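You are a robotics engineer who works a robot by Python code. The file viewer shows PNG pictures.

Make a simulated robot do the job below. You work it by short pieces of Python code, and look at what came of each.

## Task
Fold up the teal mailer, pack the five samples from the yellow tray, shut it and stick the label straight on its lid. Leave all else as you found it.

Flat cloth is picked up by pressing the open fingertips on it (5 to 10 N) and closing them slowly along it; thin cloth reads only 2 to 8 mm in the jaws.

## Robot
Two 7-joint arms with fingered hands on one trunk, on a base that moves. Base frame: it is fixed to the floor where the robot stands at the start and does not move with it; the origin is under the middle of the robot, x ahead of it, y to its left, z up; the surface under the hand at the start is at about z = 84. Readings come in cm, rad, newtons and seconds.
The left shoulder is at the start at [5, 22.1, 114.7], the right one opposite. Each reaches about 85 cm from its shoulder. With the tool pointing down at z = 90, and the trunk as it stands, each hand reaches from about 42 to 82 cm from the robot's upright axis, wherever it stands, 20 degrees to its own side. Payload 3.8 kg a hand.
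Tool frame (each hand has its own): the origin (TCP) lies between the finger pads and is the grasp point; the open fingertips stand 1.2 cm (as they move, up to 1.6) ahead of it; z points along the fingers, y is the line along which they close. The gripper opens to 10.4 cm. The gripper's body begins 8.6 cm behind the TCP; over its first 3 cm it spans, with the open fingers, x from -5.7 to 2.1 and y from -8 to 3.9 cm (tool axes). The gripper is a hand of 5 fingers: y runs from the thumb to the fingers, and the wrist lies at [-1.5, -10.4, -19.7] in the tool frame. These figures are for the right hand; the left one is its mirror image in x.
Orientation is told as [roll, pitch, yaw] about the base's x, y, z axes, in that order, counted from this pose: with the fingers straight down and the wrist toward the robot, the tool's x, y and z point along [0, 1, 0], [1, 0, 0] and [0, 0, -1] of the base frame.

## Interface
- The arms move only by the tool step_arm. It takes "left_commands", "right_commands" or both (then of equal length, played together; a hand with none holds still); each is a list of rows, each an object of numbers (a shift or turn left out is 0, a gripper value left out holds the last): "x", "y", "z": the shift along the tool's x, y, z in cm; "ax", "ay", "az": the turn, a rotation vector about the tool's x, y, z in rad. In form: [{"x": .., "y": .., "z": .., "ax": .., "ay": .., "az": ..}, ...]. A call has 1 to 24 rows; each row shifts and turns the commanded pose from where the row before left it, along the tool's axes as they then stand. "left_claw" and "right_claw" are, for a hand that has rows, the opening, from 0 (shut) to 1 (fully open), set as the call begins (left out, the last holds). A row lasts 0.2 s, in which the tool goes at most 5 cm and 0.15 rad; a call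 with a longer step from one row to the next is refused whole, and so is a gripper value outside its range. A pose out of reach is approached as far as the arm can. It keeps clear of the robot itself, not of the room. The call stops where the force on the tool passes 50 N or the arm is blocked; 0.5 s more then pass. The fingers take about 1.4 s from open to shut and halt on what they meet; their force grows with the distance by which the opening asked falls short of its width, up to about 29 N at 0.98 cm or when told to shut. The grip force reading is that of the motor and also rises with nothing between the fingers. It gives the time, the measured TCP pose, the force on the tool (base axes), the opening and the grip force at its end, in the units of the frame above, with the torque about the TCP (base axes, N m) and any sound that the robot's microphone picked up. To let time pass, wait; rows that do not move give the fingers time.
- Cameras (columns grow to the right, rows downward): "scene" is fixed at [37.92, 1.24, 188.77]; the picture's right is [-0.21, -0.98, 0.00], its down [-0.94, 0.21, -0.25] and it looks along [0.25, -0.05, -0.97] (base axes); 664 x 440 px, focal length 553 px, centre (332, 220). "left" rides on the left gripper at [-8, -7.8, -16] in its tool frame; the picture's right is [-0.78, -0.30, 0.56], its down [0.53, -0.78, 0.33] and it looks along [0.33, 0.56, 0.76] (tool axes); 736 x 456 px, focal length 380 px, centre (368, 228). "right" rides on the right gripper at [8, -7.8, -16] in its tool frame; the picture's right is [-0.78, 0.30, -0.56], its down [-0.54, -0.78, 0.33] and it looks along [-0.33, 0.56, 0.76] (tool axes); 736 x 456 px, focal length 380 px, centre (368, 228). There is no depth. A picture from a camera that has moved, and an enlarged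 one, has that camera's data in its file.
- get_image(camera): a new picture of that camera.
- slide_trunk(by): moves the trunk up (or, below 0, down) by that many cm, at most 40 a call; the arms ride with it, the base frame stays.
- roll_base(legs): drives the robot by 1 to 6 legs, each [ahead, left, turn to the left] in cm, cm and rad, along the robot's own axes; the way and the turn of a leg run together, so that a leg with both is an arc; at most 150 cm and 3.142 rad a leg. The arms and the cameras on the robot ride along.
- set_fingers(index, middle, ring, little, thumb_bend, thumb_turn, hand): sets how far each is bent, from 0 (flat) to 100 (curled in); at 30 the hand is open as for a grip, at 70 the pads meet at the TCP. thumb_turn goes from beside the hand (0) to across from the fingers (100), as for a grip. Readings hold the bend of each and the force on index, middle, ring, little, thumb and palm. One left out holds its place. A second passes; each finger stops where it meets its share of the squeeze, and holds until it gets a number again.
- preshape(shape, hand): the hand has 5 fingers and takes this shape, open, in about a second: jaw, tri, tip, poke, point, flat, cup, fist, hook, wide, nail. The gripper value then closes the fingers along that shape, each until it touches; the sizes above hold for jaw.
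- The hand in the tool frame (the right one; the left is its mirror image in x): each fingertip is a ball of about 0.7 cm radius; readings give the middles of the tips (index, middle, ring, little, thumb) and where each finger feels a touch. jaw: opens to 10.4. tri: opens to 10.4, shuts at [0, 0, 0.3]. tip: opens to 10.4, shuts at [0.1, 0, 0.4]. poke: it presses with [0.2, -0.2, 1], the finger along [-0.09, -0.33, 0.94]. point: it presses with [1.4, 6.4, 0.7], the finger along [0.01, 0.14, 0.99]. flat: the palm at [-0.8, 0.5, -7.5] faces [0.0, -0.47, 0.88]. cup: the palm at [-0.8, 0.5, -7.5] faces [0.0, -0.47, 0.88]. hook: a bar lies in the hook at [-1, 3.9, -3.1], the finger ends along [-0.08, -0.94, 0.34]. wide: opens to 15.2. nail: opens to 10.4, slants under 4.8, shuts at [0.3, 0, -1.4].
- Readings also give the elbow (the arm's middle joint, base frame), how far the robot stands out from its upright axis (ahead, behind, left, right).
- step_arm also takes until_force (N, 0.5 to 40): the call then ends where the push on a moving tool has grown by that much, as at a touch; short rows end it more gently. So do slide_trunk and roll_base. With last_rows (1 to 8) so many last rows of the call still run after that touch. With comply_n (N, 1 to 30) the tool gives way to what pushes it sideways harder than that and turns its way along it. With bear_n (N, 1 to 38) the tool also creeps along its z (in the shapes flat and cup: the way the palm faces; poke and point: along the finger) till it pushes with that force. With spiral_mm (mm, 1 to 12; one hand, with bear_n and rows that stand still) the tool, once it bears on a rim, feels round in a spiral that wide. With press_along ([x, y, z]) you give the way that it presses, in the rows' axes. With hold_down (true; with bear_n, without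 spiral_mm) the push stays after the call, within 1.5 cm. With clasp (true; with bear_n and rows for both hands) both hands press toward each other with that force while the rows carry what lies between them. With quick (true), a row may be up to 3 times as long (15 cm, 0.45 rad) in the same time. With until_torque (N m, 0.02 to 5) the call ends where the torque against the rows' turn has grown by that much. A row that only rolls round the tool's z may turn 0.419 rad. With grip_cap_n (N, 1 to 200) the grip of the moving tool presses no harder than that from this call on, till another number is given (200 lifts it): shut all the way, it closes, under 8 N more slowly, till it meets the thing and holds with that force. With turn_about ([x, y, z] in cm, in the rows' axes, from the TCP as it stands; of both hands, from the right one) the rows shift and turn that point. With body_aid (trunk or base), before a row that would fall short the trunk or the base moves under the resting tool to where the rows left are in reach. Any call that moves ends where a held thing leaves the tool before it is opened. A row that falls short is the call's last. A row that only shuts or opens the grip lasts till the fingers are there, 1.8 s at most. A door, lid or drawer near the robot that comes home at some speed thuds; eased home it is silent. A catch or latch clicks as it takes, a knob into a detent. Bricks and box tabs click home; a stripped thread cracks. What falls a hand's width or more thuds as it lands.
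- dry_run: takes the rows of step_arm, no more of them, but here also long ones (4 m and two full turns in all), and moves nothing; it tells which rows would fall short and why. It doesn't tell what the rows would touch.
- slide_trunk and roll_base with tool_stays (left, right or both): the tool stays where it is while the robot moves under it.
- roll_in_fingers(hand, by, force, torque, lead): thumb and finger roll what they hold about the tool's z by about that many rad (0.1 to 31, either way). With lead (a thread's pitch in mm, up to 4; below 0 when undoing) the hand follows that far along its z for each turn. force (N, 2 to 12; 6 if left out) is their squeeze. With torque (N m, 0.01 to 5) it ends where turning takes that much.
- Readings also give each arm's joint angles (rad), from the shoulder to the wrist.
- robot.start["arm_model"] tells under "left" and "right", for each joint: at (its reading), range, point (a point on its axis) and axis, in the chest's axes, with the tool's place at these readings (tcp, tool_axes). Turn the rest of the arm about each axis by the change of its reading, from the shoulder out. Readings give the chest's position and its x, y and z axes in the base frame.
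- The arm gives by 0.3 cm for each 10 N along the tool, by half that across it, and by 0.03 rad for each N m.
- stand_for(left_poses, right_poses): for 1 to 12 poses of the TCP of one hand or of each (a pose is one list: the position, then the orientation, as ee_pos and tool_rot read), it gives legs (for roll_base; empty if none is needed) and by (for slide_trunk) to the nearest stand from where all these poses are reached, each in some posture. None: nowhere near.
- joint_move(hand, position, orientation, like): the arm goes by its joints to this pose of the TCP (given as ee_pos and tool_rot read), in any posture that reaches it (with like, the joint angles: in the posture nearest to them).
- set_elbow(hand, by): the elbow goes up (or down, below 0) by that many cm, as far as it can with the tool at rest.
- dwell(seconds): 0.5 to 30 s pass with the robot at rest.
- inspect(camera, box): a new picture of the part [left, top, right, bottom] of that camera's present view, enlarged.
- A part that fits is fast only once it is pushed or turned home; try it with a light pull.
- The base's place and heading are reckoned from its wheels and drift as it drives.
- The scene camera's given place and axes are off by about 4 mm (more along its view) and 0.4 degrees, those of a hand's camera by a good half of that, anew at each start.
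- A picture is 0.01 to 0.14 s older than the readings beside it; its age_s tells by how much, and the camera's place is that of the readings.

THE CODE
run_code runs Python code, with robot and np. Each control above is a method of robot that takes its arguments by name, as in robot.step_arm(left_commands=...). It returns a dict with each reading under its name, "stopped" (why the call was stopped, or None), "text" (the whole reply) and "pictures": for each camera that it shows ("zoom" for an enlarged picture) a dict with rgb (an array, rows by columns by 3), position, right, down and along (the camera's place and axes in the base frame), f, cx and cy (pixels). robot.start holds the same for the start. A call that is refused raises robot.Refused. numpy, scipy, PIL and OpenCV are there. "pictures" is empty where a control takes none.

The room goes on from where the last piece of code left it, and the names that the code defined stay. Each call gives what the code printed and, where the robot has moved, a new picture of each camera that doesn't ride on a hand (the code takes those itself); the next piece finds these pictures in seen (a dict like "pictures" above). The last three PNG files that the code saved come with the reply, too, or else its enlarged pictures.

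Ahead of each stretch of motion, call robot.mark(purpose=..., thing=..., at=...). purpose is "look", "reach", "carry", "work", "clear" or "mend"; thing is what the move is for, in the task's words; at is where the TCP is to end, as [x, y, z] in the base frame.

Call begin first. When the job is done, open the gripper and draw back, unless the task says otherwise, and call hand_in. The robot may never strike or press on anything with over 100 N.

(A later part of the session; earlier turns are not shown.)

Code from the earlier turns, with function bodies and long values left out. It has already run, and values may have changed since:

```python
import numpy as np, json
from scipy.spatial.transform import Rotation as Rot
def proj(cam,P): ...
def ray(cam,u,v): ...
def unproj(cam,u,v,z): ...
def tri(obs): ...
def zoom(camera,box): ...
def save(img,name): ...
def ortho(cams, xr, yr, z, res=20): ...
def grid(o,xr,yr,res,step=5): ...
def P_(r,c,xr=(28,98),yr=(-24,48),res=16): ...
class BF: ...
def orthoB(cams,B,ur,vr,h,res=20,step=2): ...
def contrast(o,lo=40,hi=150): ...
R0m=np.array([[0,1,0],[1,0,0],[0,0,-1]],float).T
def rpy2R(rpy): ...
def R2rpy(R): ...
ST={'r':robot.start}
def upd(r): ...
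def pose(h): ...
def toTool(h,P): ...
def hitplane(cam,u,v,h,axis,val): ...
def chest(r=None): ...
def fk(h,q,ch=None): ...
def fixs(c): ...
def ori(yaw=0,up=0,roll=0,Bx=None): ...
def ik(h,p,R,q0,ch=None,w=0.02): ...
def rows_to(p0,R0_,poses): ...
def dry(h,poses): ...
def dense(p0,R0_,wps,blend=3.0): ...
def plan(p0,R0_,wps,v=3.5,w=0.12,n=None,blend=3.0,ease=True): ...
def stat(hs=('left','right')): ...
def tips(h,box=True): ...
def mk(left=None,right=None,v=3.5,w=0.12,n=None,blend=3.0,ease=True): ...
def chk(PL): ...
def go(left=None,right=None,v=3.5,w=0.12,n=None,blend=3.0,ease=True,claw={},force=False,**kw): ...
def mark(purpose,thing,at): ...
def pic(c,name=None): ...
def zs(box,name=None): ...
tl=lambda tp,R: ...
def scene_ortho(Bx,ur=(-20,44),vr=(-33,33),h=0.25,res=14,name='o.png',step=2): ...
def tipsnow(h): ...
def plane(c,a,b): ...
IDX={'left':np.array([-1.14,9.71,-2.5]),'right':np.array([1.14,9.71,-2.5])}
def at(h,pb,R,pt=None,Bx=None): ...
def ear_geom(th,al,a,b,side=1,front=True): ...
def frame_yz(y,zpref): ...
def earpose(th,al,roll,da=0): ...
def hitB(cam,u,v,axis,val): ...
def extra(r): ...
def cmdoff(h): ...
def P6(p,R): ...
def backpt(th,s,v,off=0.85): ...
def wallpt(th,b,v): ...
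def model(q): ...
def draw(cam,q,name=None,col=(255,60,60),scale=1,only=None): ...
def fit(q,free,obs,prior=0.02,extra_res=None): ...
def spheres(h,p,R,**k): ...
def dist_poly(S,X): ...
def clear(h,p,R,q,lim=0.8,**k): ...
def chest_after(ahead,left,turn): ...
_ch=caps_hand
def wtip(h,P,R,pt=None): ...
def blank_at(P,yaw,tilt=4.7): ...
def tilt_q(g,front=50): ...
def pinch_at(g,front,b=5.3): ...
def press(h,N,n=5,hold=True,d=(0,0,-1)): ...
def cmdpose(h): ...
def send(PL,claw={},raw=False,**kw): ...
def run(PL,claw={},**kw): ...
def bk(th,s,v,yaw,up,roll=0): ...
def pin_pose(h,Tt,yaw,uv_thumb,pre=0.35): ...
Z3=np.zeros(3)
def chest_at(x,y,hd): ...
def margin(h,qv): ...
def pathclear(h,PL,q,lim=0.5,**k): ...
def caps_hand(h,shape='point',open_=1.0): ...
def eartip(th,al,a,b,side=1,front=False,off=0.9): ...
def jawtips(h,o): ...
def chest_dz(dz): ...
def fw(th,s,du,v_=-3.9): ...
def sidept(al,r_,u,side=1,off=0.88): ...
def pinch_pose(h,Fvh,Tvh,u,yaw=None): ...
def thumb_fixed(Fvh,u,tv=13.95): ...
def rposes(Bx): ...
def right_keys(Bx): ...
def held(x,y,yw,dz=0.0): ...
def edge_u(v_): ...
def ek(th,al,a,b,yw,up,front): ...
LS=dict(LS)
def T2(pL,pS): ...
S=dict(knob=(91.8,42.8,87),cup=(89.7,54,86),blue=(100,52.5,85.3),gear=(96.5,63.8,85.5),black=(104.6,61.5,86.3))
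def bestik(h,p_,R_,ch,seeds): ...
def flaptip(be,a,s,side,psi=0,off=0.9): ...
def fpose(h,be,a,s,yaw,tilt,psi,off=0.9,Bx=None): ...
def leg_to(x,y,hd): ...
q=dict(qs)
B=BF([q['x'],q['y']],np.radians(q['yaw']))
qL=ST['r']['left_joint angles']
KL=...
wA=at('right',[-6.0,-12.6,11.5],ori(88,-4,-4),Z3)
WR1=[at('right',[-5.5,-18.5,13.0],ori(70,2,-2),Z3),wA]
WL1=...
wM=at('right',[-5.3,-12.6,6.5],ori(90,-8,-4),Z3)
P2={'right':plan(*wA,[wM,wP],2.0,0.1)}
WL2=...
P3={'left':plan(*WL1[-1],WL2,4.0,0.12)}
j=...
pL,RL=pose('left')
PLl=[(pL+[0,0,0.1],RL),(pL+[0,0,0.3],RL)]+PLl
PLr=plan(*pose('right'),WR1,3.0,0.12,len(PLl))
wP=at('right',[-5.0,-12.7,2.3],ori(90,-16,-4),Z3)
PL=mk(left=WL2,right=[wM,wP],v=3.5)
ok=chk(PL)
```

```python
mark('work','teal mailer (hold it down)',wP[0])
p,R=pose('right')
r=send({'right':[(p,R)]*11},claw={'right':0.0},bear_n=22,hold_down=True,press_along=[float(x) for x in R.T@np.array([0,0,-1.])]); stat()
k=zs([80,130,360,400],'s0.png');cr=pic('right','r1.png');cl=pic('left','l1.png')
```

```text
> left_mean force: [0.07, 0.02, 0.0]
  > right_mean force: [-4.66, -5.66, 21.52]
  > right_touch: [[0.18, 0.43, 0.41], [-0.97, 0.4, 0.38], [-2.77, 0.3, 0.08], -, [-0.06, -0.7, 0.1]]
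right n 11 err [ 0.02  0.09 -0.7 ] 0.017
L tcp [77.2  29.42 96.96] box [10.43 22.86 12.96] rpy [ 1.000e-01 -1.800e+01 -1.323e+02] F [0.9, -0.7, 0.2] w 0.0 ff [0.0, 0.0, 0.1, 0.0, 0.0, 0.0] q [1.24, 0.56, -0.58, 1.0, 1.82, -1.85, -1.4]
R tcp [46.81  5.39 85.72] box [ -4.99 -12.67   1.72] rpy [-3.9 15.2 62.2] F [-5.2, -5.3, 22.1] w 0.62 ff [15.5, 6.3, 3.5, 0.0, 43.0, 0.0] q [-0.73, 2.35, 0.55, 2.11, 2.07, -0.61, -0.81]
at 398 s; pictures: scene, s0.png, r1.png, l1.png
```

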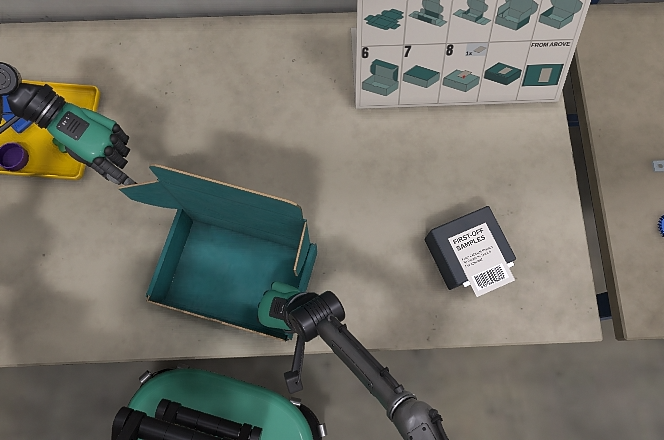

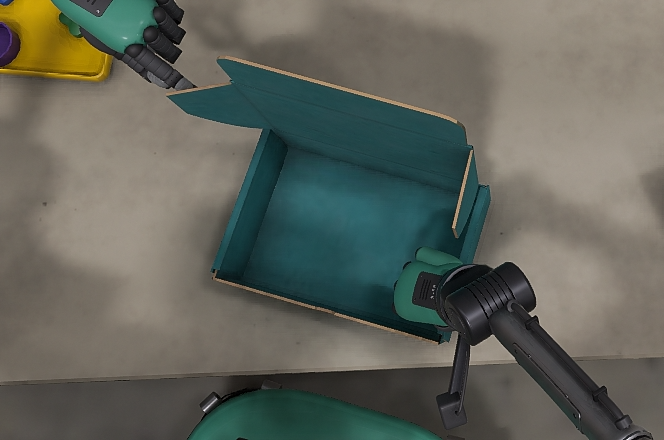

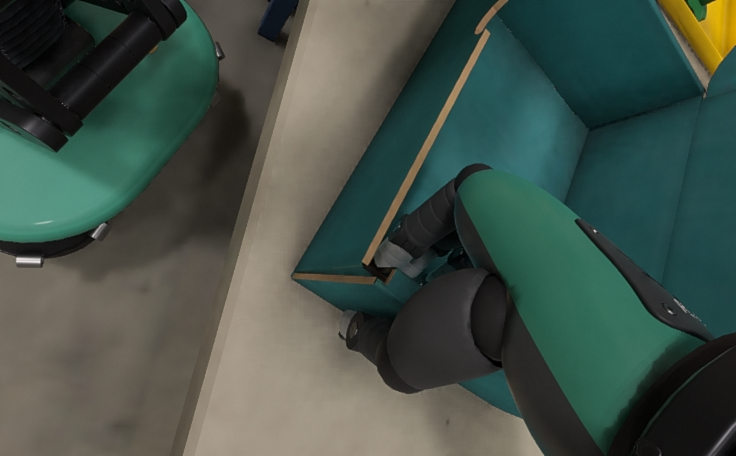

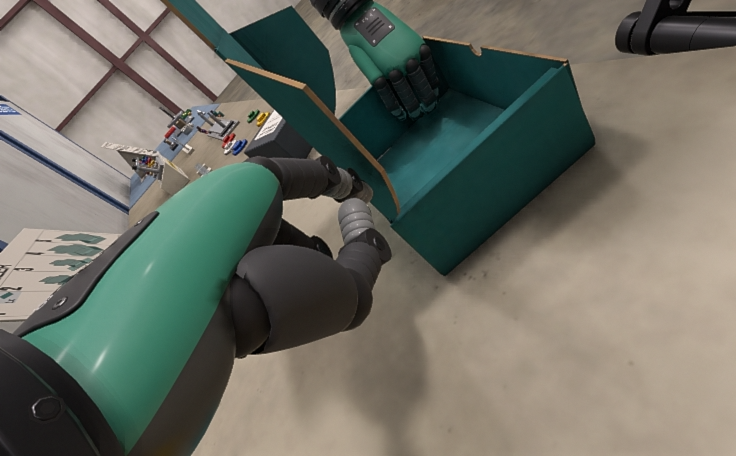

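```python
obs=[(k,'front',1,213,277),(k,'dL',6,167,95),(k,'dL',7,231,83),(k,'dR',6,455,230),(k,'dR',7,471,150),(cr,'front',2,365,263),(cr,'base',3,294,275),(cl,'front',1,567,62),(cl,'base',0,595,145),(cl,'base',1,443,274),(cl,'dL',6,303,86),(cl,'dL',7,229,62),(cl,'dL',5,381,165)]
q=fit(q,['x','y','yaw','lid','dL','dR','front'],obs); B=BF([q['x'],q['y']],np.radians(q['yaw']))
p,R=pose('left'); print(B.b(p+R@IDX['left']),tips('left')[0],clear('left',p,R,q,2.0,shape='point2'))
W=[fpose('left',*kd,off=0.7) for kd in KL]
mark('work','left dust flap of the teal mailer',W[-1][0])
r=run(mk(left=W[1:3],v=1.6,w=0.1,blend=1.5)); stat()
k=zs([80,130,360,400],'s0.png');cl=pic('left','l1.png');k2=zs([100,150,220,250],'s2.png')
```

```text
{'x': 57.0, 'y': 13.93, 'yaw': -27.97, 'lid': -1.06, 'dL': 18.82, 'dR': 87.67, 'front': 85.37} res cm [0.14 0.22 0.09 0.08 0.14 0.15 0.29 0.17 0.12 0.23 0.12 0.17 0.33]
[ 8.27917784 17.82064211 14.72210795] [ 7.66211183 17.7087909  14.92165454] {'index-dL': 1.2}
  > left_touch: [[-1.48, 6.65, 0.63], -, -, -, -]
  > right_touch: [[0.24, 0.37, 0.34], [-1.01, 0.3, 0.44], [-2.75, 0.3, 0.06], -, [-0.03, -0.61, 0.11]]
left n 6 err [0.02 0.2  0.18] 0.003
L tcp [70.6  30.31 96.03] box [ 4.32 20.85 12.03] rpy [   0.   -17.8 -123.9] F [2.1, 0.2, -0.6] w 9.61 ff [1.9, 0.1, 0.0, 0.0, 0.0, 0.0] q [0.93, 0.77, -0.5, 1.54, 1.89, -1.6, -1.12]
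R tcp [46.82  5.4  85.72] box [ -4.99 -12.31   1.72] rpy [-3.9 15.1 62.2] F [-5.7, -6.0, 21.5] w 0.62 ff [15.7, 6.4, 3.7, 0.1, 42.9, 0.1] q [-0.73, 2.35, 0.55, 2.11, 2.07, -0.61, -0.81]
at 400 s; pictures: scene, s0.png, l1.png, s2.png
```

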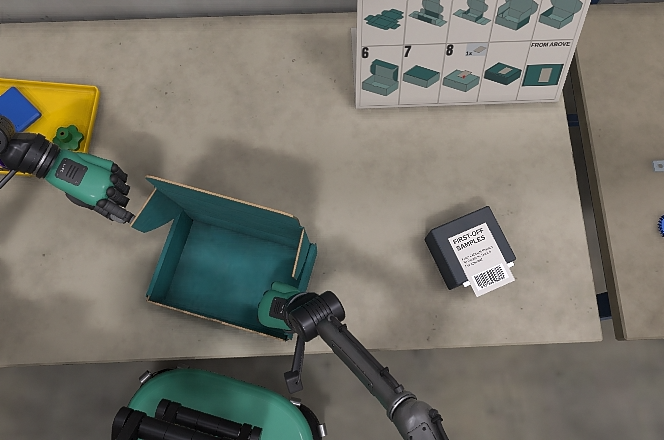

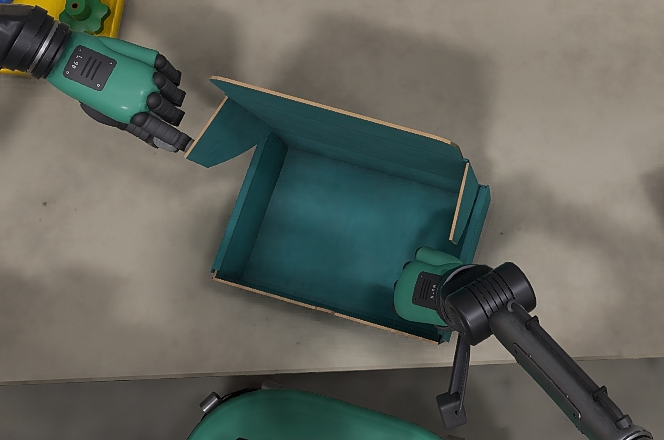

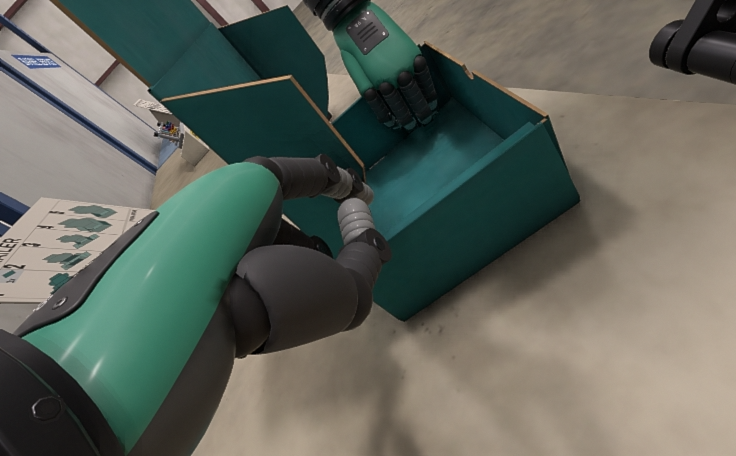

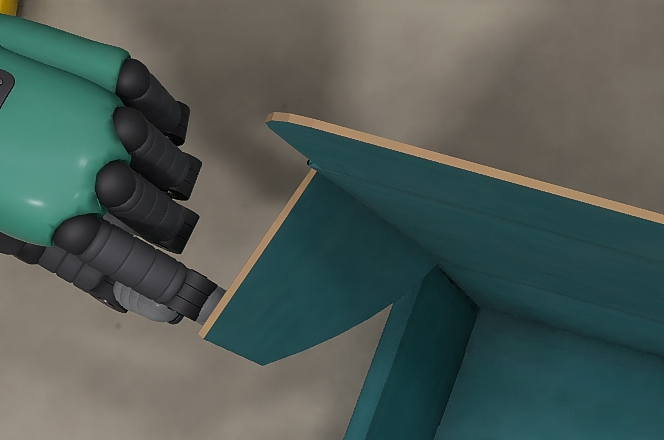

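```python
obs=[(k2,'dL',6,202,335),(k2,'dL',5,264,366),(k2,'dL',7,314,170),(k,'dR',6,451,240),(k,'dR',7,467,164),(cl,'dL',6,291,77),(cl,'dL',7,163,100)]
q=fit(q,['lid','dL'],obs)
def onflap(h,X):
    M=model(q)['d'+h[0].upper()]; e=(M[7]-M[0]); e/=np.linalg.norm(e); O=M[0]-0.3*e; a=M[5]-O-7.3*e; a/=np.linalg.norm(a); return np.round([(X-O)@e,(X-O)@a,(X-O)@np.cross(e,a)],2)
p,R=pose('left'); print('touch s,a,n',onflap('left',p+R@np.array([-1.48,6.65,0.63])), ST['r']['left_fingertips'][0])
IDX['left']=np.array([-1.2,6.4,0.0])
KL2=[(88,5.3,6.0,86,16,4),(112,5.2,6.0,72,15,2),(140,5.2,5.9,63,15,-2),(163,5.2,5.9,58,16,-5)]
W=[fpose('left',*kd,off=0.7) for kd in KL2]
r=run(mk(left=W,v=1.7,w=0.1,blend=1.5)); stat()
k=zs([80,130,360,400],'s0.png');cl=pic('left','l1.png');k2=zs([130,140,250,240],'s2.png')
```

```text
{'lid': 3.18, 'dL': 65.65} res cm [0.19 0.19 0.03 0.16 0.25 0.16 0.15]
touch s,a,n [ 5.52  6.26 -0.14] [-1.44, 6.18, -0.07]
  > left_touch: [[-1.12, 6.98, 0.45], -, -, -, -]
  > right_touch: [[0.41, 0.53, 0.5], [-1.16, 0.34, 0.4], [-2.6, 0.01, -0.01], -, [-0.04, -0.59, 0.19]]
left n 9 err [-0.12 -0.01 -0.11] 0.006
L tcp [66.89 23.19 96.59] box [ 4.39 12.82 12.59] rpy [ -0.2 -16.  -86.2] F [0.2, 1.5, -0.9] w 0.0 ff [1.7, 0.1, 0.1, 0.0, 0.0, 0.0] q [0.81, 0.86, -0.56, 2.04, 1.35, -1.09, -0.22]
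R tcp [46.96  5.59 85.85] box [ -4.96 -12.07   1.85] rpy [-4.4 15.2 61.7] F [-3.1, -3.8, 22.8] w 0.61 ff [22.6, 4.2, 1.1, 0.1, 36.5, 0.1] q [-0.73, 2.36, 0.54, 2.11, 2.06, -0.59, -0.8]
at 402 s; pictures: scene, s0.png, l1.png, s2.png
```

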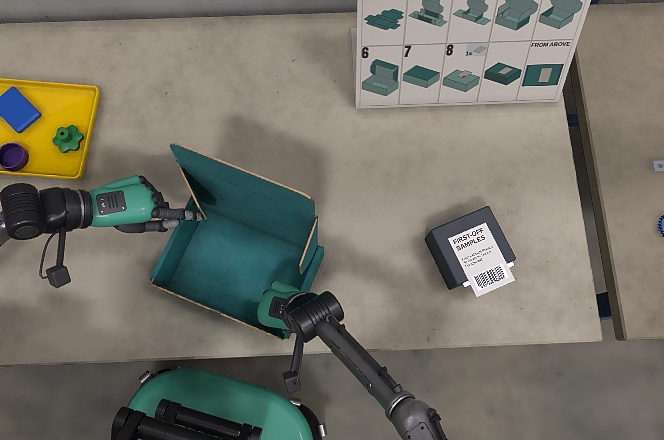

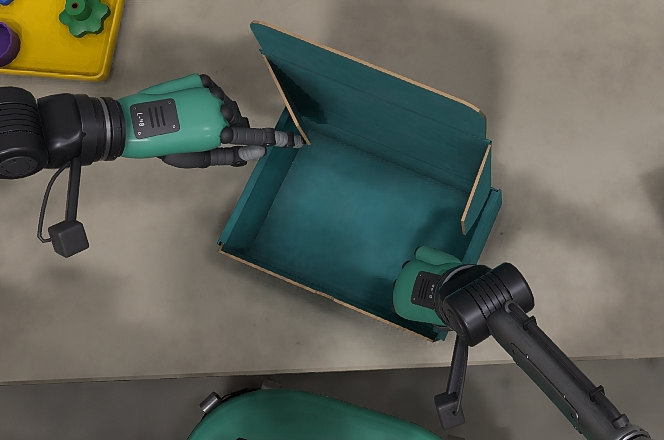

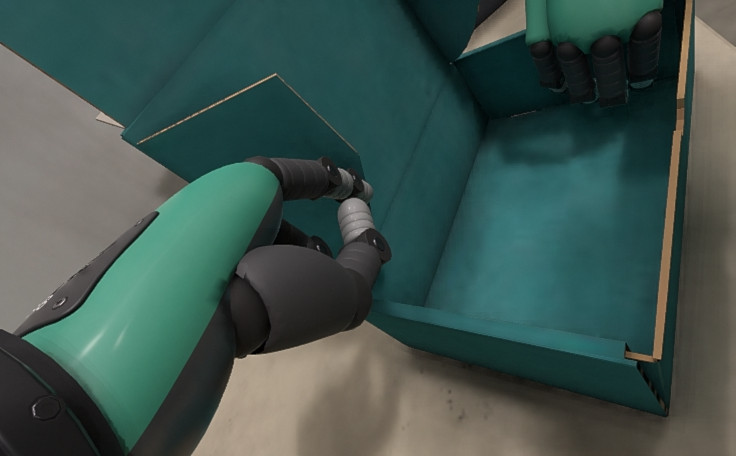

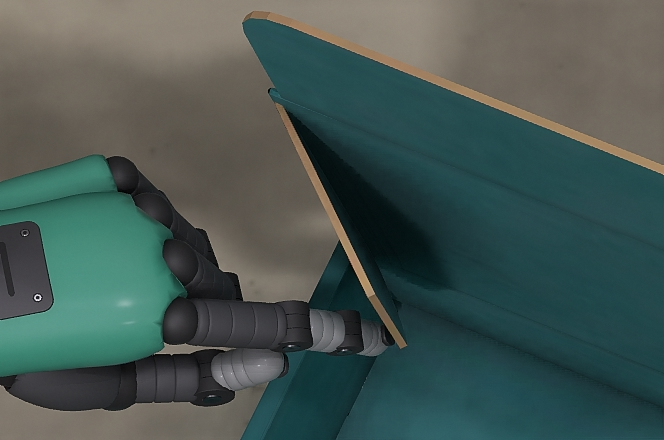

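```python
obs=[(k,'front',1,219,251),(k2,'dL',6,370,295),(k2,'dL',5,403,347),(k2,'dL',7,278,103),(k,'dR',6,462,221),(k,'dR',7,490,146),(cl,'dL',6,276,74),(cl,'dL',7,137,143),(cl,'front',1,659,361),(cl,'base',0,668,416),(k,'back',2,501,190)]
q=fit(q,['x','y','yaw','lid','dL','dR'],obs); B=BF([q['x'],q['y']],np.radians(q['yaw']))
p,R=pose('left'); print('touch s,a,n',onflap('left',p+R@np.array([-1.12,6.98,0.45])), B.b(p+R@IDX['left']), Rot.from_matrix(B.R.T@R@R0m.T).as_euler('xyz',degrees=True).round(1))
```

```text
{'x': 57.78, 'y': 12.99, 'yaw': -34.43, 'lid': -5.23, 'dL': 140.95, 'dR': 89.03} res cm [0.29 0.06 0.12 0.28 0.07 0.16 0.12 0.13 0.28 0.25 0.45]
touch s,a,n [ 5.46  5.56 -0.03] [ 4.60255977  7.98685696 14.36213595] [ -0.2 -16.  -51.8]
at 402 s; pictures: none, as the robot has not moved
```

```python
W=[at('left',[6.2,7.4,14.4],ori(-55,16,0)),at('left',[8.3,7.1,14.4],ori(-56,17,0))]
r=run(mk(left=W,v=1.0,w=0.1,blend=1.5)); stat()
k=zs([80,110,360,400],'s0.png');cl=pic('left','l1.png');k2=zs([140,120,260,220],'s2.png')
```

```text
> left_touch: [[-1.18, 6.77, 0.46], -, -, -, -]
  > right_touch: [[0.36, 0.59, 0.46], [-1.07, 0.33, 0.26], [-2.69, -0.18, -0.04], -, [-0.03, -0.58, 0.06]]
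left n 6 err [ 0.09  0.07 -0.14] 0.005
L tcp [69.98 20.33 96.39] box [ 5.91 12.95 12.39] rpy [ -0.1 -17.2 -90.6] F [-3.7, 1.9, -0.1] w 0.0 ff [3.2, 0.1, 0.1, 0.0, 0.1, 0.0] q [0.91, 0.73, -0.61, 1.83, 1.41, -1.12, -0.39]
R tcp [46.99  5.62 85.85] box [ -4.74 -12.18   1.85] rpy [-4.5 15.2 61.7] F [-1.1, -2.3, 21.3] w 0.6 ff [24.1, 4.3, 1.1, 0.0, 34.4, 0.1] q [-0.73, 2.36, 0.54, 2.11, 2.06, -0.59, -0.8]
at 404 s; pictures: scene, s0.png, l1.png, s2.png
```

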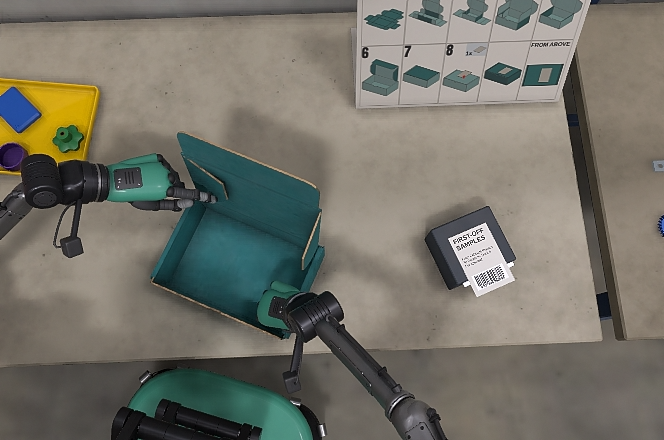

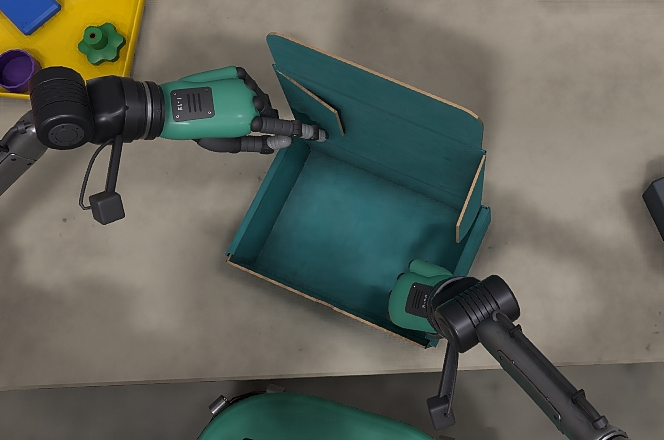

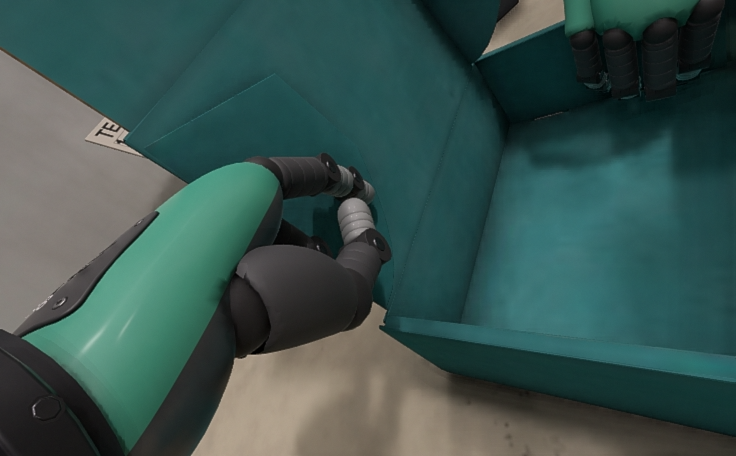

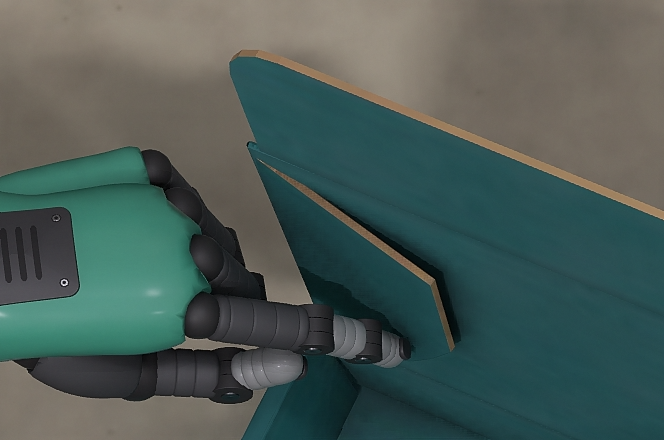

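```python
obs=[(k,'front',1,227,262),(k2,'dL',6,433,282),(k2,'dL',5,452,349),(k2,'dL',7,256,159),(k,'dR',6,458,228),(k,'dR',7,484,156),(cl,'dL',6,275,74),(k,'back',2,491,208)]
q=fit(q,['x','y','yaw','lid','dL','dR'],obs); B=BF([q['x'],q['y']],np.radians(q['yaw']))
if q['dL']>167:
    W=[at('left',[4.6,8.0,14.3],ori(-52,15,0)),at('left',[2.5,10.6,14.3],ori(-48,13,0)),at('left',[1.6,15.0,14.5],ori(-42,9,0))]
    mark('clear','left dust flap of the teal mailer',W[-1][0])
    r=run(mk(left=W,v=2.5,w=0.1,blend=2.0)); stat()
    k=zs([80,110,360,400],'s0.png');cl=pic('left','l1.png');k2=zs([130,140,250,240],'s2.png')
```

```text
{'x': 58.1, 'y': 12.63, 'yaw': -35.19, 'lid': -8.08, 'dL': 173.26, 'dR': 88.83} res cm [0.21 0.07 0.1  0.19 0.02 0.18 0.09 0.32]
  > right_touch: [[0.33, 0.55, 0.57], [-1.08, 0.32, 0.36], [-2.57, -0.15, -0.06], -, [0.0, -0.59, 0.09]]
left n 6 err [ 0.11 -0.04 -0.14] 0.003
L tcp [67.93 30.36 97.36] box [-2.18 20.15 13.36] rpy [ -0.1  -9.1 -77.1] F [0.3, 0.2, 0.2] w 9.59 ff [0.1, 0.0, 0.0, 0.1, 0.0, 0.0] q [0.75, 1.07, -0.46, 2.16, 1.37, -1.16, -0.06]
R tcp [46.99  5.62 85.85] box [ -5.04 -12.13   1.85] rpy [-4.4 15.1 61.7] F [-2.2, -1.9, 21.6] w 0.6 ff [24.9, 4.3, 1.1, 0.0, 34.6, 0.0] q [-0.73, 2.36, 0.54, 2.11, 2.06, -0.59, -0.8]
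at 406 s; pictures: scene, s0.png, l1.png, s2.png
```

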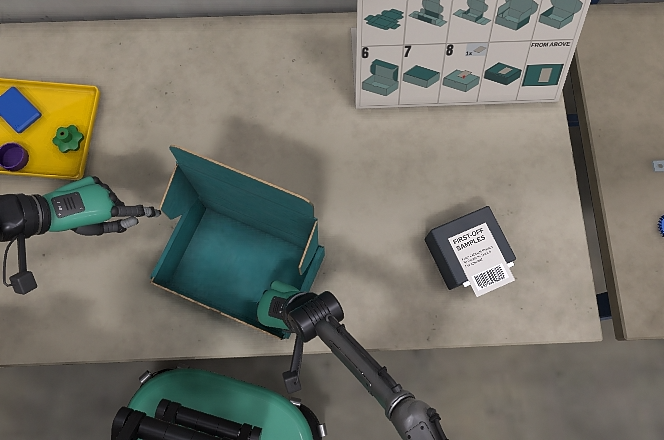

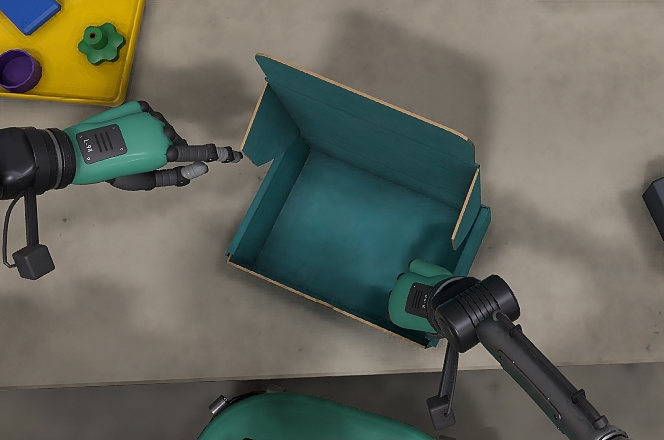

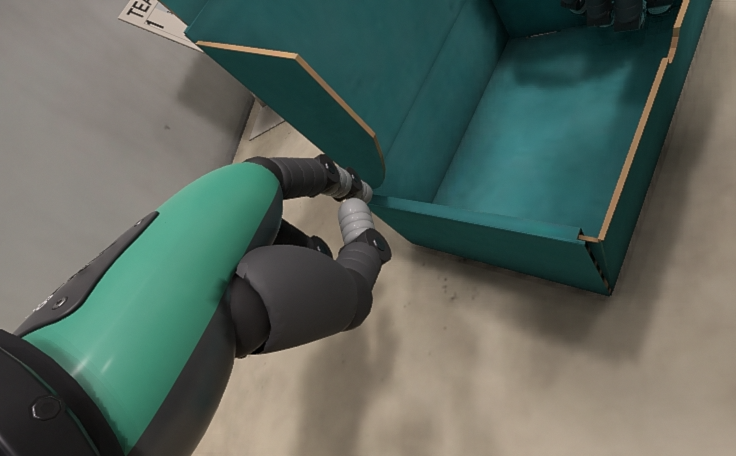

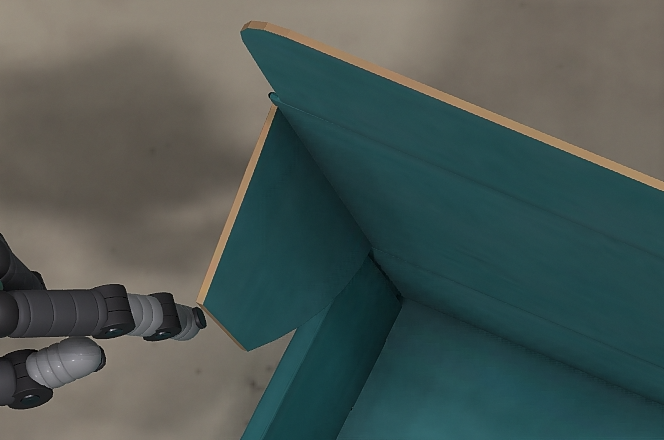

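```python
obs=[(k,'front',1,227,262),(k2,'dL',6,201,304),(k2,'dL',5,247,350),(k2,'dL',7,275,106),(k,'dR',6,453,237),(k,'dR',7,478,169),(cl,'dL',6,296,56),(cl,'dL',5,374,136),(cl,'dL',7,198,44),(k,'back',2,491,208),(cl,'front',1,602,240),(cl,'base',0,610,294),(cl,'base',1,412,243)]
q=fit(q,['x','y','yaw','lid','dL','dR','front'],obs); B=BF([q['x'],q['y']],np.radians(q['yaw']))
kt=zs([0,70,120,190],'s2.png')
print(S)
im=LS['rgb']; save(im,'l0.png'); print(LS['position'])
```

```text
{'x': 58.15, 'y': 12.68, 'yaw': -34.95, 'lid': -2.93, 'dL': 89.81, 'dR': 89.46, 'front': 83.49} res cm [0.2  0.12 0.15 0.09 0.19 0.15 0.08 0.17 0.15 0.39 0.12 0.27 0.15]
{'knob': (91.8, 42.8, 87), 'cup': (89.7, 54, 86), 'blue': (100, 52.5, 85.3), 'gear': (96.5, 63.8, 85.5), 'black': (104.6, 61.5, 86.3)}
[ 39.29  28.99 115.17]
at 406 s; pictures: s2.png, l0.png
```

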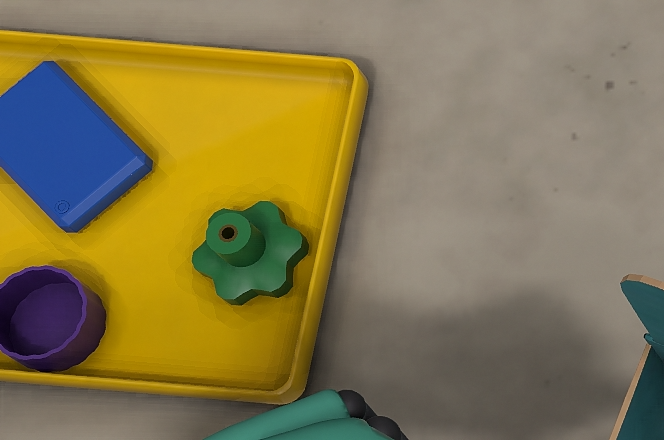

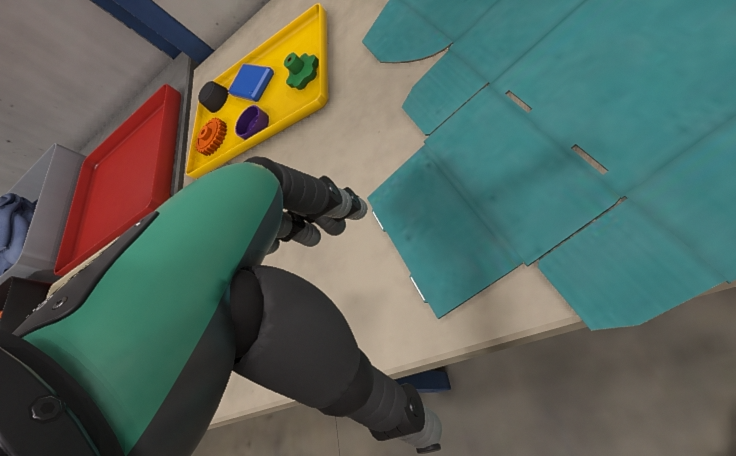

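```python
B0=BF([0,0],0.0)
def camat(h,p,R):
    s=-1 if h=='left' else 1
    c=np.array([8*s,-7.8,-16]); rt=np.array([-0.78,0.30*s,-0.56*s]); dn=np.array([-0.535*s,-0.78,0.33]); al=np.array([-0.33*s,0.56,0.76])
    return dict(position=p+R@c,right=R@rt,down=R@dn,along=R@al,f=380,cx=368,cy=228)
qL=ST['r']['left_joint angles']
for P,yw,up in (([82,45,100],-10,0),([80,50,100],-5,0),([84,50,99],-5,5),([80,50,102],5,0)):
    R_=ori(yw,up,0,B0); c_=camat('left',np.array(P,float),R_); j,e=ik('left',np.array(P,float),R_,qL)
    print(P,yw,{n:proj(c_,np.array(x,float)).round().astype(int).tolist() for n,x in S.items()},round(e,2),j.round(2))
for n,x in S.items():
    out=[]
    for yw in (-50,-30,-10,10,30,50):
        j,e=ik('left',np.array(x,float),ori(yw,0,0,B0),qL); out.append((yw,round(e,1),round(j[3],2)))
    print(n,out)
pR,RR=pose('right'); pbR=B.b(pR); RbR=B.R.T@RR
for tx in ([63.5,13.5],[62,12.5]):
    Bn=BF(tx,np.radians(-28)); tg=(Bn.w(pbR)+[0,0,0.15],Bn.R@RbR); print(tg[0],chk(mk(right=[tg],v=2)))
```

```text
[82, 45, 100] -10 {'knob': [423, 225], 'cup': [352, 320], 'blue': [328, 238], 'gear': [270, 324], 'black': [259, 258]} 0.0 [ 0.86  1.15 -0.42  1.98  0.9  -1.57  0.81]
[80, 50, 100] -5 {'knob': [466, 170], 'cup': [385, 263], 'blue': [363, 186], 'gear': [299, 267], 'black': [291, 203]} 0.0 [ 0.66  1.45 -0.31  2.09  1.06 -1.43  0.95]
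[84, 50, 99] -5 {'knob': [496, 209], 'cup': [404, 309], 'blue': [381, 221], 'gear': [311, 306], 'black': [305, 236]} 0.0 [ 0.63  1.35 -0.29  2.01  0.9  -1.37  0.89]
[80, 50, 102] 5 {'knob': [500, 176], 'cup': [407, 254], 'blue': [395, 173], 'gear': [324, 243], 'black': [323, 179]} 0.0 [ 0.84  1.34 -0.4   2.08  0.96 -1.65  1.07]
knob [(-50, np.float64(0.0), np.float64(1.29)), (-30, np.float64(0.0), np.float64(1.44)), (-10, np.float64(0.0), np.float64(1.5)), (10, np.float64(0.0), np.float64(1.48)), (30, np.float64(0.0), np.float64(1.39)), (50, np.float64(0.0), np.float64(1.21))]
cup [(-50, np.float64(0.0), np.float64(1.38)), (-30, np.float64(0.0), np.float64(1.54)), (-10, np.float64(0.0), np.float64(1.64)), (10, np.float64(0.0), np.float64(1.66)), (30, np.float64(0.0), np.float64(1.62)), (50, np.float64(0.0), np.float64(1.5))]
blue [(-50, np.float64(0.0), np.float64(0.48)), (-30, np.float64(0.0), np.float64(0.87)), (-10, np.float64(0.0), np.float64(1.03)), (10, np.float64(0.0), np.float64(1.06)), (30, np.float64(0.0), np.float64(0.97)), (50, np.float64(0.0), np.float64(0.75))]
gear [(-50, np.float64(0.0), np.float64(0.69)), (-30, np.float64(0.0), np.float64(1.01)), (-10, np.float64(0.0), np.float64(1.19)), (10, np.float64(0.0), np.float64(1.27)), (30, np.float64(0.0), np.float64(1.25)), (50, np.float64(0.0), np.float64(1.13))]
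black [(-50, np.float64(3.5), np.float64(0.19)), (-30, np.float64(1.4), np.float64(0.19)), (-10, np.float64(0.0), np.float64(0.37)), (10, np.float64(0.0), np.float64(0.59)), (30, np.float64(0.0), np.float64(0.49)), (50, np.float64(0.9), np.float64(0.19))]
[53.27515475  5.13847055 86.        ] True
[51.77515475  4.13847055 86.        ] True
at 406 s; pictures: scene
```

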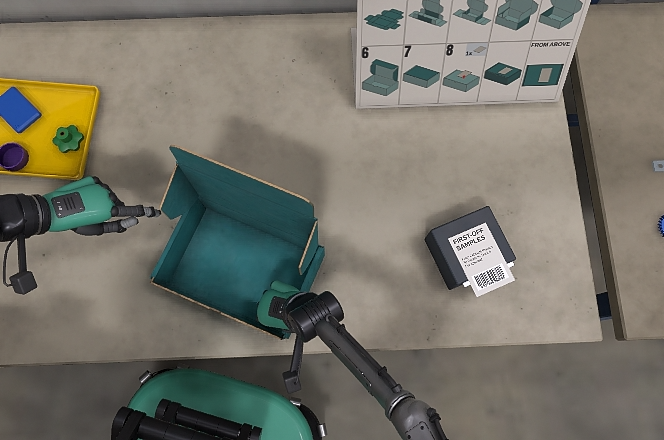

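```python
for P,yw,up in (([74,38,97],-45,0),([76,42,97],-35,0),([78,44,96],-30,0),([78,46,96],-25,0),([80,46,95],-25,0),([82,48,94],-20,0)):
    R_=ori(yw,up,0,B0); c_=camat('left',np.array(P,float),R_); j,e=ik('left',np.array(P,float),R_,qL)
    print(P,yw,{n:proj(c_,np.array(x,float)).round().astype(int).tolist() for n,x in S.items()},round(e,2))
```

```text
[74, 38, 97] -45 {'knob': [274, 311], 'cup': [249, 438], 'blue': [207, 375], 'gear': [176, 503], 'black': [146, 437]} 0.0
[76, 42, 97] -35 {'knob': [313, 251], 'cup': [277, 368], 'blue': [239, 304], 'gear': [201, 415], 'black': [177, 353]} 0.0
[78, 44, 96] -30 {'knob': [336, 226], 'cup': [292, 344], 'blue': [255, 276], 'gear': [212, 386], 'black': [189, 321]} 0.0
[78, 46, 96] -25 {'knob': [357, 197], 'cup': [306, 312], 'blue': [272, 244], 'gear': [224, 346], 'black': [205, 283]} 0.0
[80, 46, 95] -25 {'knob': [364, 203], 'cup': [309, 324], 'blue': [273, 250], 'gear': [223, 359], 'black': [203, 292]} 0.0
[82, 48, 94] -20 {'knob': [396, 183], 'cup': [329, 308], 'blue': [293, 227], 'gear': [236, 336], 'black': [218, 265]} 0.0
at 406 s; pictures: none, as the robot has not moved
```

```python
def free(uv): 
    x,y=uv; return min(max(min(135-y,999),x-410),y-25,711-x,x-25,431-y)
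res=[]
for X in range(70,90,2):
  for Y in range(38,60,2):
    for Z in (94,97,100):
      for yw in range(-10,41,10):
        for up in (0,-10):
          R_=ori(yw,up,0,B0); c_=camat('left',np.array([X,Y,Z],float),R_)
          m=min(free(proj(c_,np.array(x,float))) for x in S.values())
          if m>0:
            d=np.linalg.norm(np.array([X,Y,Z])-[67.9,30.4,97.4])+np.linalg.norm(np.array([X,Y,Z])-[89.7,54,90])
            res.append((round(d+0.1*abs(yw)+0.2*abs(up),1),X,Y,Z,yw,up,round(m)))
res.sort(); print(res[:12])
```

```text
[(np.float64(36.9), 72, 40, 94, 30, 0, 0), (np.float64(37.3), 70, 38, 94, 30, 0, 12), (np.float64(37.5), 72, 38, 97, 40, 0, 2), (np.float64(37.5), 72, 42, 94, 30, 0, 5), (np.float64(37.9), 70, 40, 94, 30, 0, 6), (np.float64(38.0), 70, 40, 97, 30, 0, 2), (np.float64(38.3), 70, 38, 94, 20, -10, 9), (np.float64(38.3), 72, 44, 94, 30, 0, 7), (np.float64(38.5), 72, 42, 94, 20, -10, 5), (np.float64(38.5), 80, 50, 94, 40, 0, 13), (np.float64(38.6), 70, 44, 94, 20, 0, 2), (np.float64(38.9), 70, 40, 94, 20, -10, 5)]
at 406 s; pictures: none, as the robot has not moved
```

```python
mark('reach','green knob sample in the yellow tray',[91.8,42.8,87.2])
r=upd(robot.preshape(shape='tri',hand='left')); print(r['left_fingertips'])
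pR,RR=pose('right'); Bn=BF([63.5,13.5],np.radians(-28)); tg=(Bn.w(pbR)+[0,0,0.15],Bn.R@RbR)
WL=[(np.array([74,36.5,97.5]),ori(-50,3,0,B0)),(np.array([84,43.5,96.]),ori(0,0,0,B0))]
PLl=plan(*pose('left'),WL,4.0,0.145); n=len(PLl)
PLr=[(pR+[0,0,0.05],RR),(pR+[0,0,0.1],RR),(pR+[0,0,0.15],RR)]+plan(pR+[0,0,0.15],RR,[tg],2.0,0.06,n-3)
print(n,len(PLr))
r=run({'left':PLl,'right':PLr},claw={'left':0.42}); stat(); print(r['left_fingertips'])
k=zs([100,110,380,400],'s0.png');cl=pic('left','l1.png');cr=pic('right','r1.png')
```

```text
[[-0.83, 5.85, 0.33], [0.92, 5.41, 0.48], [2.47, -0.95, -5.68], [3.64, -0.99, -6.38], [-0.11, -5.67, 0.19]]
11 11
  > right_touch: [[0.6, 0.64, 0.45], [-1.05, 0.28, 0.48], [-2.64, -0.01, 0.03], -, [0.15, -0.65, 0.06]]
left n 11 err [-0.11 -0.24  0.29] 0.009
right n 11 err [-0.24 -0.22 -0.17] 0.009
L tcp [83.89 43.26 96.29] box [ 3.58 39.81 12.29] rpy [ 0.4 -0.3 -0.1] F [0.0, 0.0, 0.1] w 4.38 ff [0.0, 0.1, 0.1, 0.0, 0.1, 0.1] q [0.91, 1.04, -0.55, 1.9, 0.72, -1.61, 0.97]
R tcp [53.04  4.92 85.83] box [ 0.26 -9.29  1.83] rpy [-4.1 14.8 69.1] F [-0.1, 0.9, 3.6] w 0.61 ff [19.2, 5.9, 1.4, 0.1, 27.6, 0.0] q [-0.92, 2.45, 0.74, 1.85, 2.2, -0.73, -1.03]
[[-0.93, 2.93, 0.38], [0.85, 2.96, 0.42], [2.5, -0.64, -5.52], [3.62, -0.86, -6.1], [-0.03, -2.99, 0.35]]
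at 411 s; pictures: scene, s0.png, l1.png, r1.png
```

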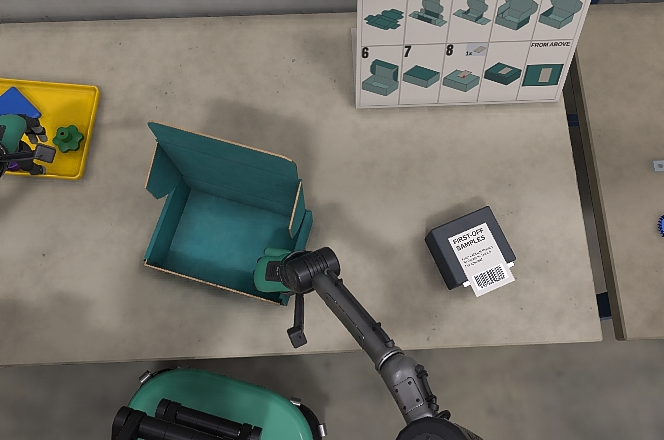

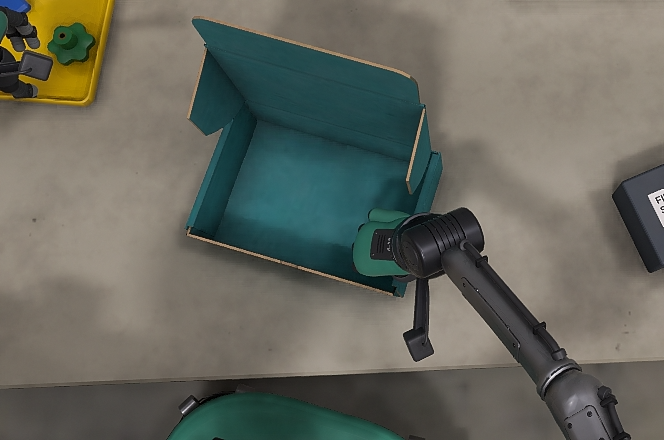

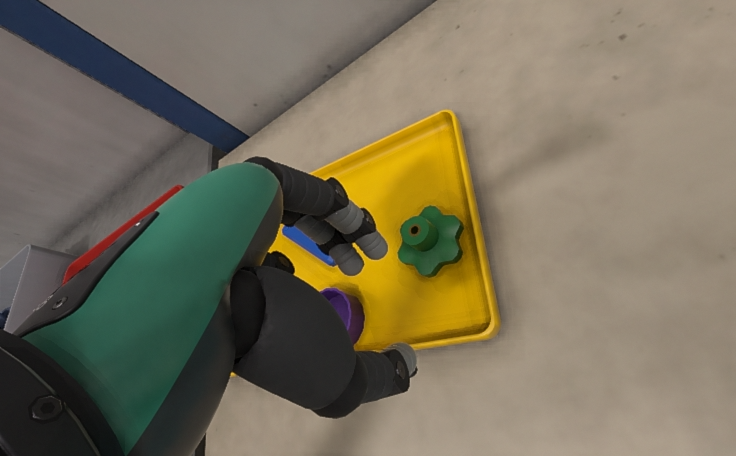

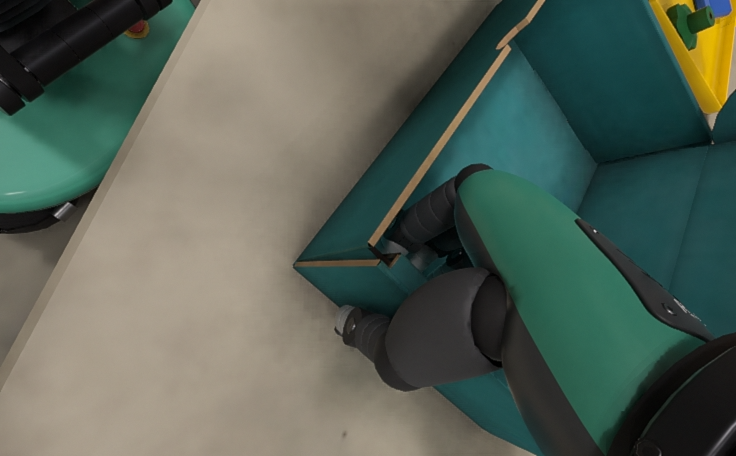

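```python
z1=zoom('left',[370,180,490,300]); save(z1['rgb'],'z1.png')
z2=zs([35,110,105,165],'z2.png')
z3=zoom('right',[640,0,736,70]); save(z3['rgb'],'z3.png')
```

```text
at 411 s; pictures: z1.png, z2.png, z3.png
```

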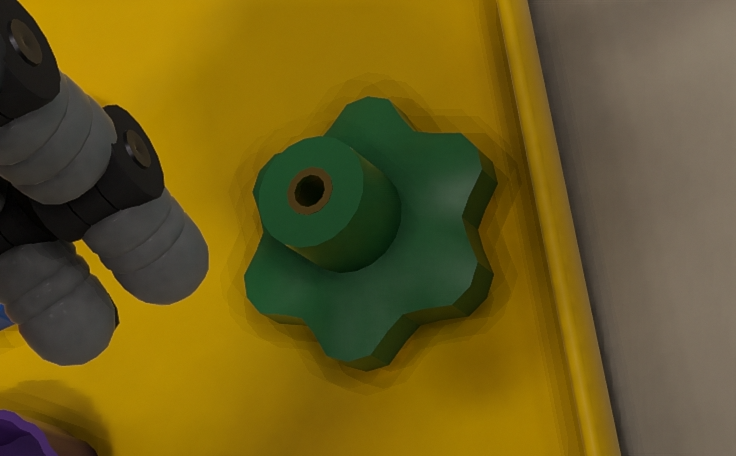

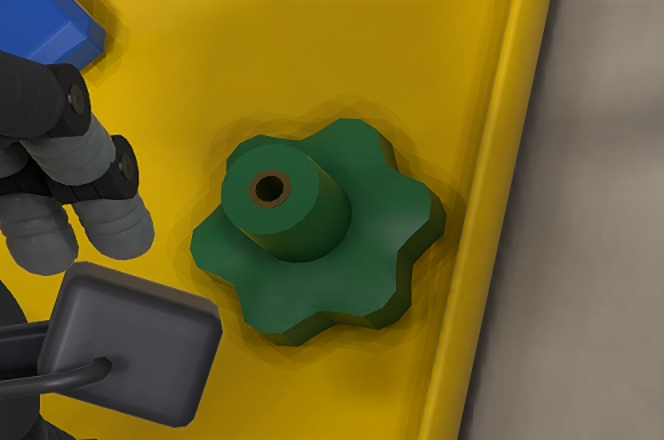

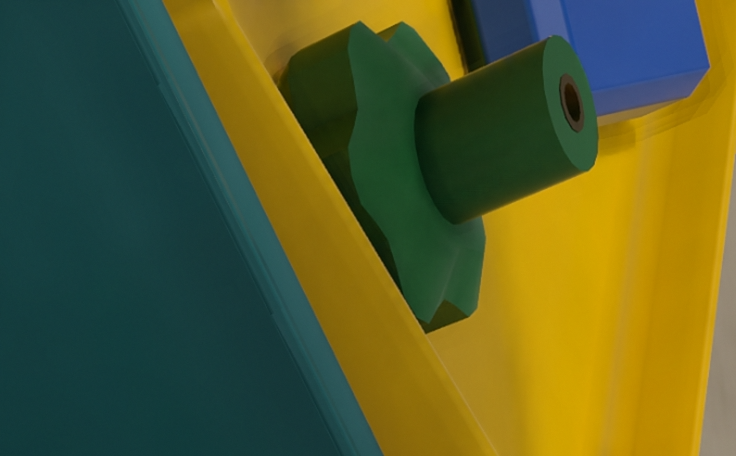

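```python
print(tri([(z1,310,190),(z2,270,188),(z3,571,101)])); print(tri([(z1,310,190),(z3,571,101)]))
for z in (87.5,88,88.5): print(z,unproj(z1,310,190,z).round(2),unproj(z2,270,188,z).round(2))
print('stem d',np.linalg.norm(unproj(z2,222,188,88)-unproj(z2,319,188,88)),'star',np.linalg.norm(unproj(z2,191,240,85.7)-unproj(z2,432,205,85.7)))
print('stem base',unproj(z1,345,214,85.9).round(2),unproj(z2,300,213,85.9).round(2))
obs=[(k,'front',1,187,233),(k,'dL',6,189,120),(k,'dL',5,206,135),(k,'dL',7,207,45),(k,'dR',6,408,180),(k,'dR',7,424,106),(k,'back',2,441,153),(cr,'front',2,371,245),(cr,'base',3,294,265)]
q.update(x=63.5,y=13.5,yaw=-28)
q=fit(q,['x','y','yaw','lid','dL','dR','front'],obs); B=BF([q['x'],q['y']],np.radians(q['yaw']))
```

```text
(array([91.81223781, 42.49348871, 87.76072817]), [0.21431081460630194, 0.2357417643997354, 0.18709355665111754])
(array([91.63884551, 42.29324825, 87.80851217]), [0.13618509285947714, 0.1361850928594692])
87.5 [91.73 42.48 87.5 ] [92.07 42.85 87.5 ]
88 [91.42 42.33 88.  ] [91.8  42.64 88.  ]
88.5 [91.1  42.18 88.5 ] [91.53 42.43 88.5 ]
stem d 2.379885133833415 star 5.995451363320014
stem base [91.74 42.47 85.9 ] [92.09 42.85 85.9 ]
{'x': 63.51, 'y': 13.4, 'yaw': -28.58, 'lid': -1.74, 'dL': 89.99, 'dR': 88.45, 'front': 84.54} res cm [0.17 0.22 0.05 0.13 0.01 0.16 0.27 0.04 0.04]
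at 411 s; pictures: none, as the robot has not moved
```

```python
_caps_old=caps_hand
def caps_hand(h,shape='point',open_=1.0):
    if shape!='tri': return _caps_old(h,shape,open_)
    C=[c for c in _ch(h,'jaw',open_) if c[3] not in('finger',)]; m=np.array([1 if h=='left' else -1,1,1.]); y=0.75+5.1*open_
    for x in (-0.9,0.9):
        pts=[(x*0.8+0.2,1.6,-7.3),(x,2.6+1.8*open_,-3.5),(x,y*0.88+0.3*(1-open_),-1.25),(x,y,0.38)]
        C+=[(np.array(pts[i])*m,np.array(pts[i+1])*m,r,'finger') for i,r in enumerate([0.95,0.85,0.72])]
    for x in (2.6,4.0):
        pts=[(x,1.6,-7.3),(x,2.6,-3.2),(x,0.0,-3.4),(x,-0.8,-5.7)]
        C+=[(np.array(pts[i])*m,np.array(pts[i+1])*m,r,'fist') for i,r in enumerate([0.95,0.9,0.75])]
    return C
pR,RR=pose('right'); print(B.b(pR).round(2),Rot.from_matrix(B.R.T@RR@R0m.T).as_euler('xyz',degrees=True).round(1))
b=B.b(pR)
WR=[at('right',[b[0]-0.3,b[1],6.0],ori(94,-8,-4),Z3),at('right',[b[0]-0.9,b[1]-0.3,11.0],ori(90,-2,-4),Z3),at('right',[-8,-19,16],ori(70,0,0),Z3),at('right',[-7,-28,21],ori(45,0,0),Z3)]
G=np.array([91.7,42.45,87.3]); RG=ori(-15,0,0,B0)
WL=[(G+[-1.0,0.2,4.0],ori(-13,0,0,B0)),(G+[0,0,2.0],RG),(G,RG)]
PLr=[(pR+[0,0,0.1],RR),(pR+[0,0,0.3],RR)]+plan(pR+[0,0,0.3],RR,WR,3.5,0.13)
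PLl=plan(*pose('left'),WL,3.0,0.12,len(PLr),blend=2.0)
PL={'left':PLl,'right':PLr}; pathclear('right',PL,q,0.5,shape='jaw',open_=0.42)
print([ (p_-G).round(1).tolist() for p_,_ in PLl])
mark('reach','green knob sample',G)
r=run(PL,claw={'left':0.42,'right':0.42}); stat()
cl=pic('left','l1.png');k=zs([100,110,380,400],'s0.png')
```

```text
[ -5.14 -12.46   1.83] [-4.1 14.8 97.7]
0 [ -5.1 -12.5   1.9] {'finger-base': -0.2, 'thumb-efR': -0.1, 'thumb-sR': -0.3, 'thumb-spR': -0.3, 'thumb-inR': 0.3, 'finger-table': 0.1}
1 [ -5.1 -12.5   2.1] {'finger-base': 0.0, 'thumb-efR': -0.0, 'thumb-sR': -0.3, 'thumb-spR': -0.3, 'thumb-inR': 0.3, 'finger-table': 0.3}
2 [ -5.3 -12.5   3.8] {'thumb-sR': 0.5, 'thumb-spR': 0.5}
[[-7.3, 0.8, 8.7], [-6.4, 0.7, 8.0], [-5.5, 0.6, 7.3], [-4.6, 0.5, 6.6], [-3.7, 0.4, 5.9], [-2.7, 0.4, 5.3], [-1.8, 0.3, 4.6], [-1.0, 0.2, 3.8], [-0.4, 0.1, 2.8], [-0.1, 0.0, 1.7], [0.0, 0.0, 0.6], [0.0, 0.0, 0.0]]
left n 12 err [ 0.04 -0.12 -0.02] 0.006
right n 12 err [-0.    0.04 -0.01] 0.012
L tcp [91.74 42.33 87.28] box [10.95 38.91  3.28] rpy [ -0.3   0.  -15. ] F [-0.2, -0.3, 0.2] w 4.39 ff [0.0, 0.0, 0.1, 0.0, 0.3, 0.0] q [0.89, 0.92, -0.61, 1.5, 0.75, -1.2, 0.56]
R tcp [ 43.97  -7.8  104.99] box [ -7.02 -27.97  20.99] rpy [ 0.3 -0.3 15.9] F [0.6, 0.3, 0.2] w 4.2 ff [0.1, 0.0, 0.1, 0.1, 0.0, 0.0] q [-0.14, 1.62, 0.57, 2.07, 1.91, -1.17, -0.24]
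at 414 s; pictures: scene, l1.png, s0.png
```

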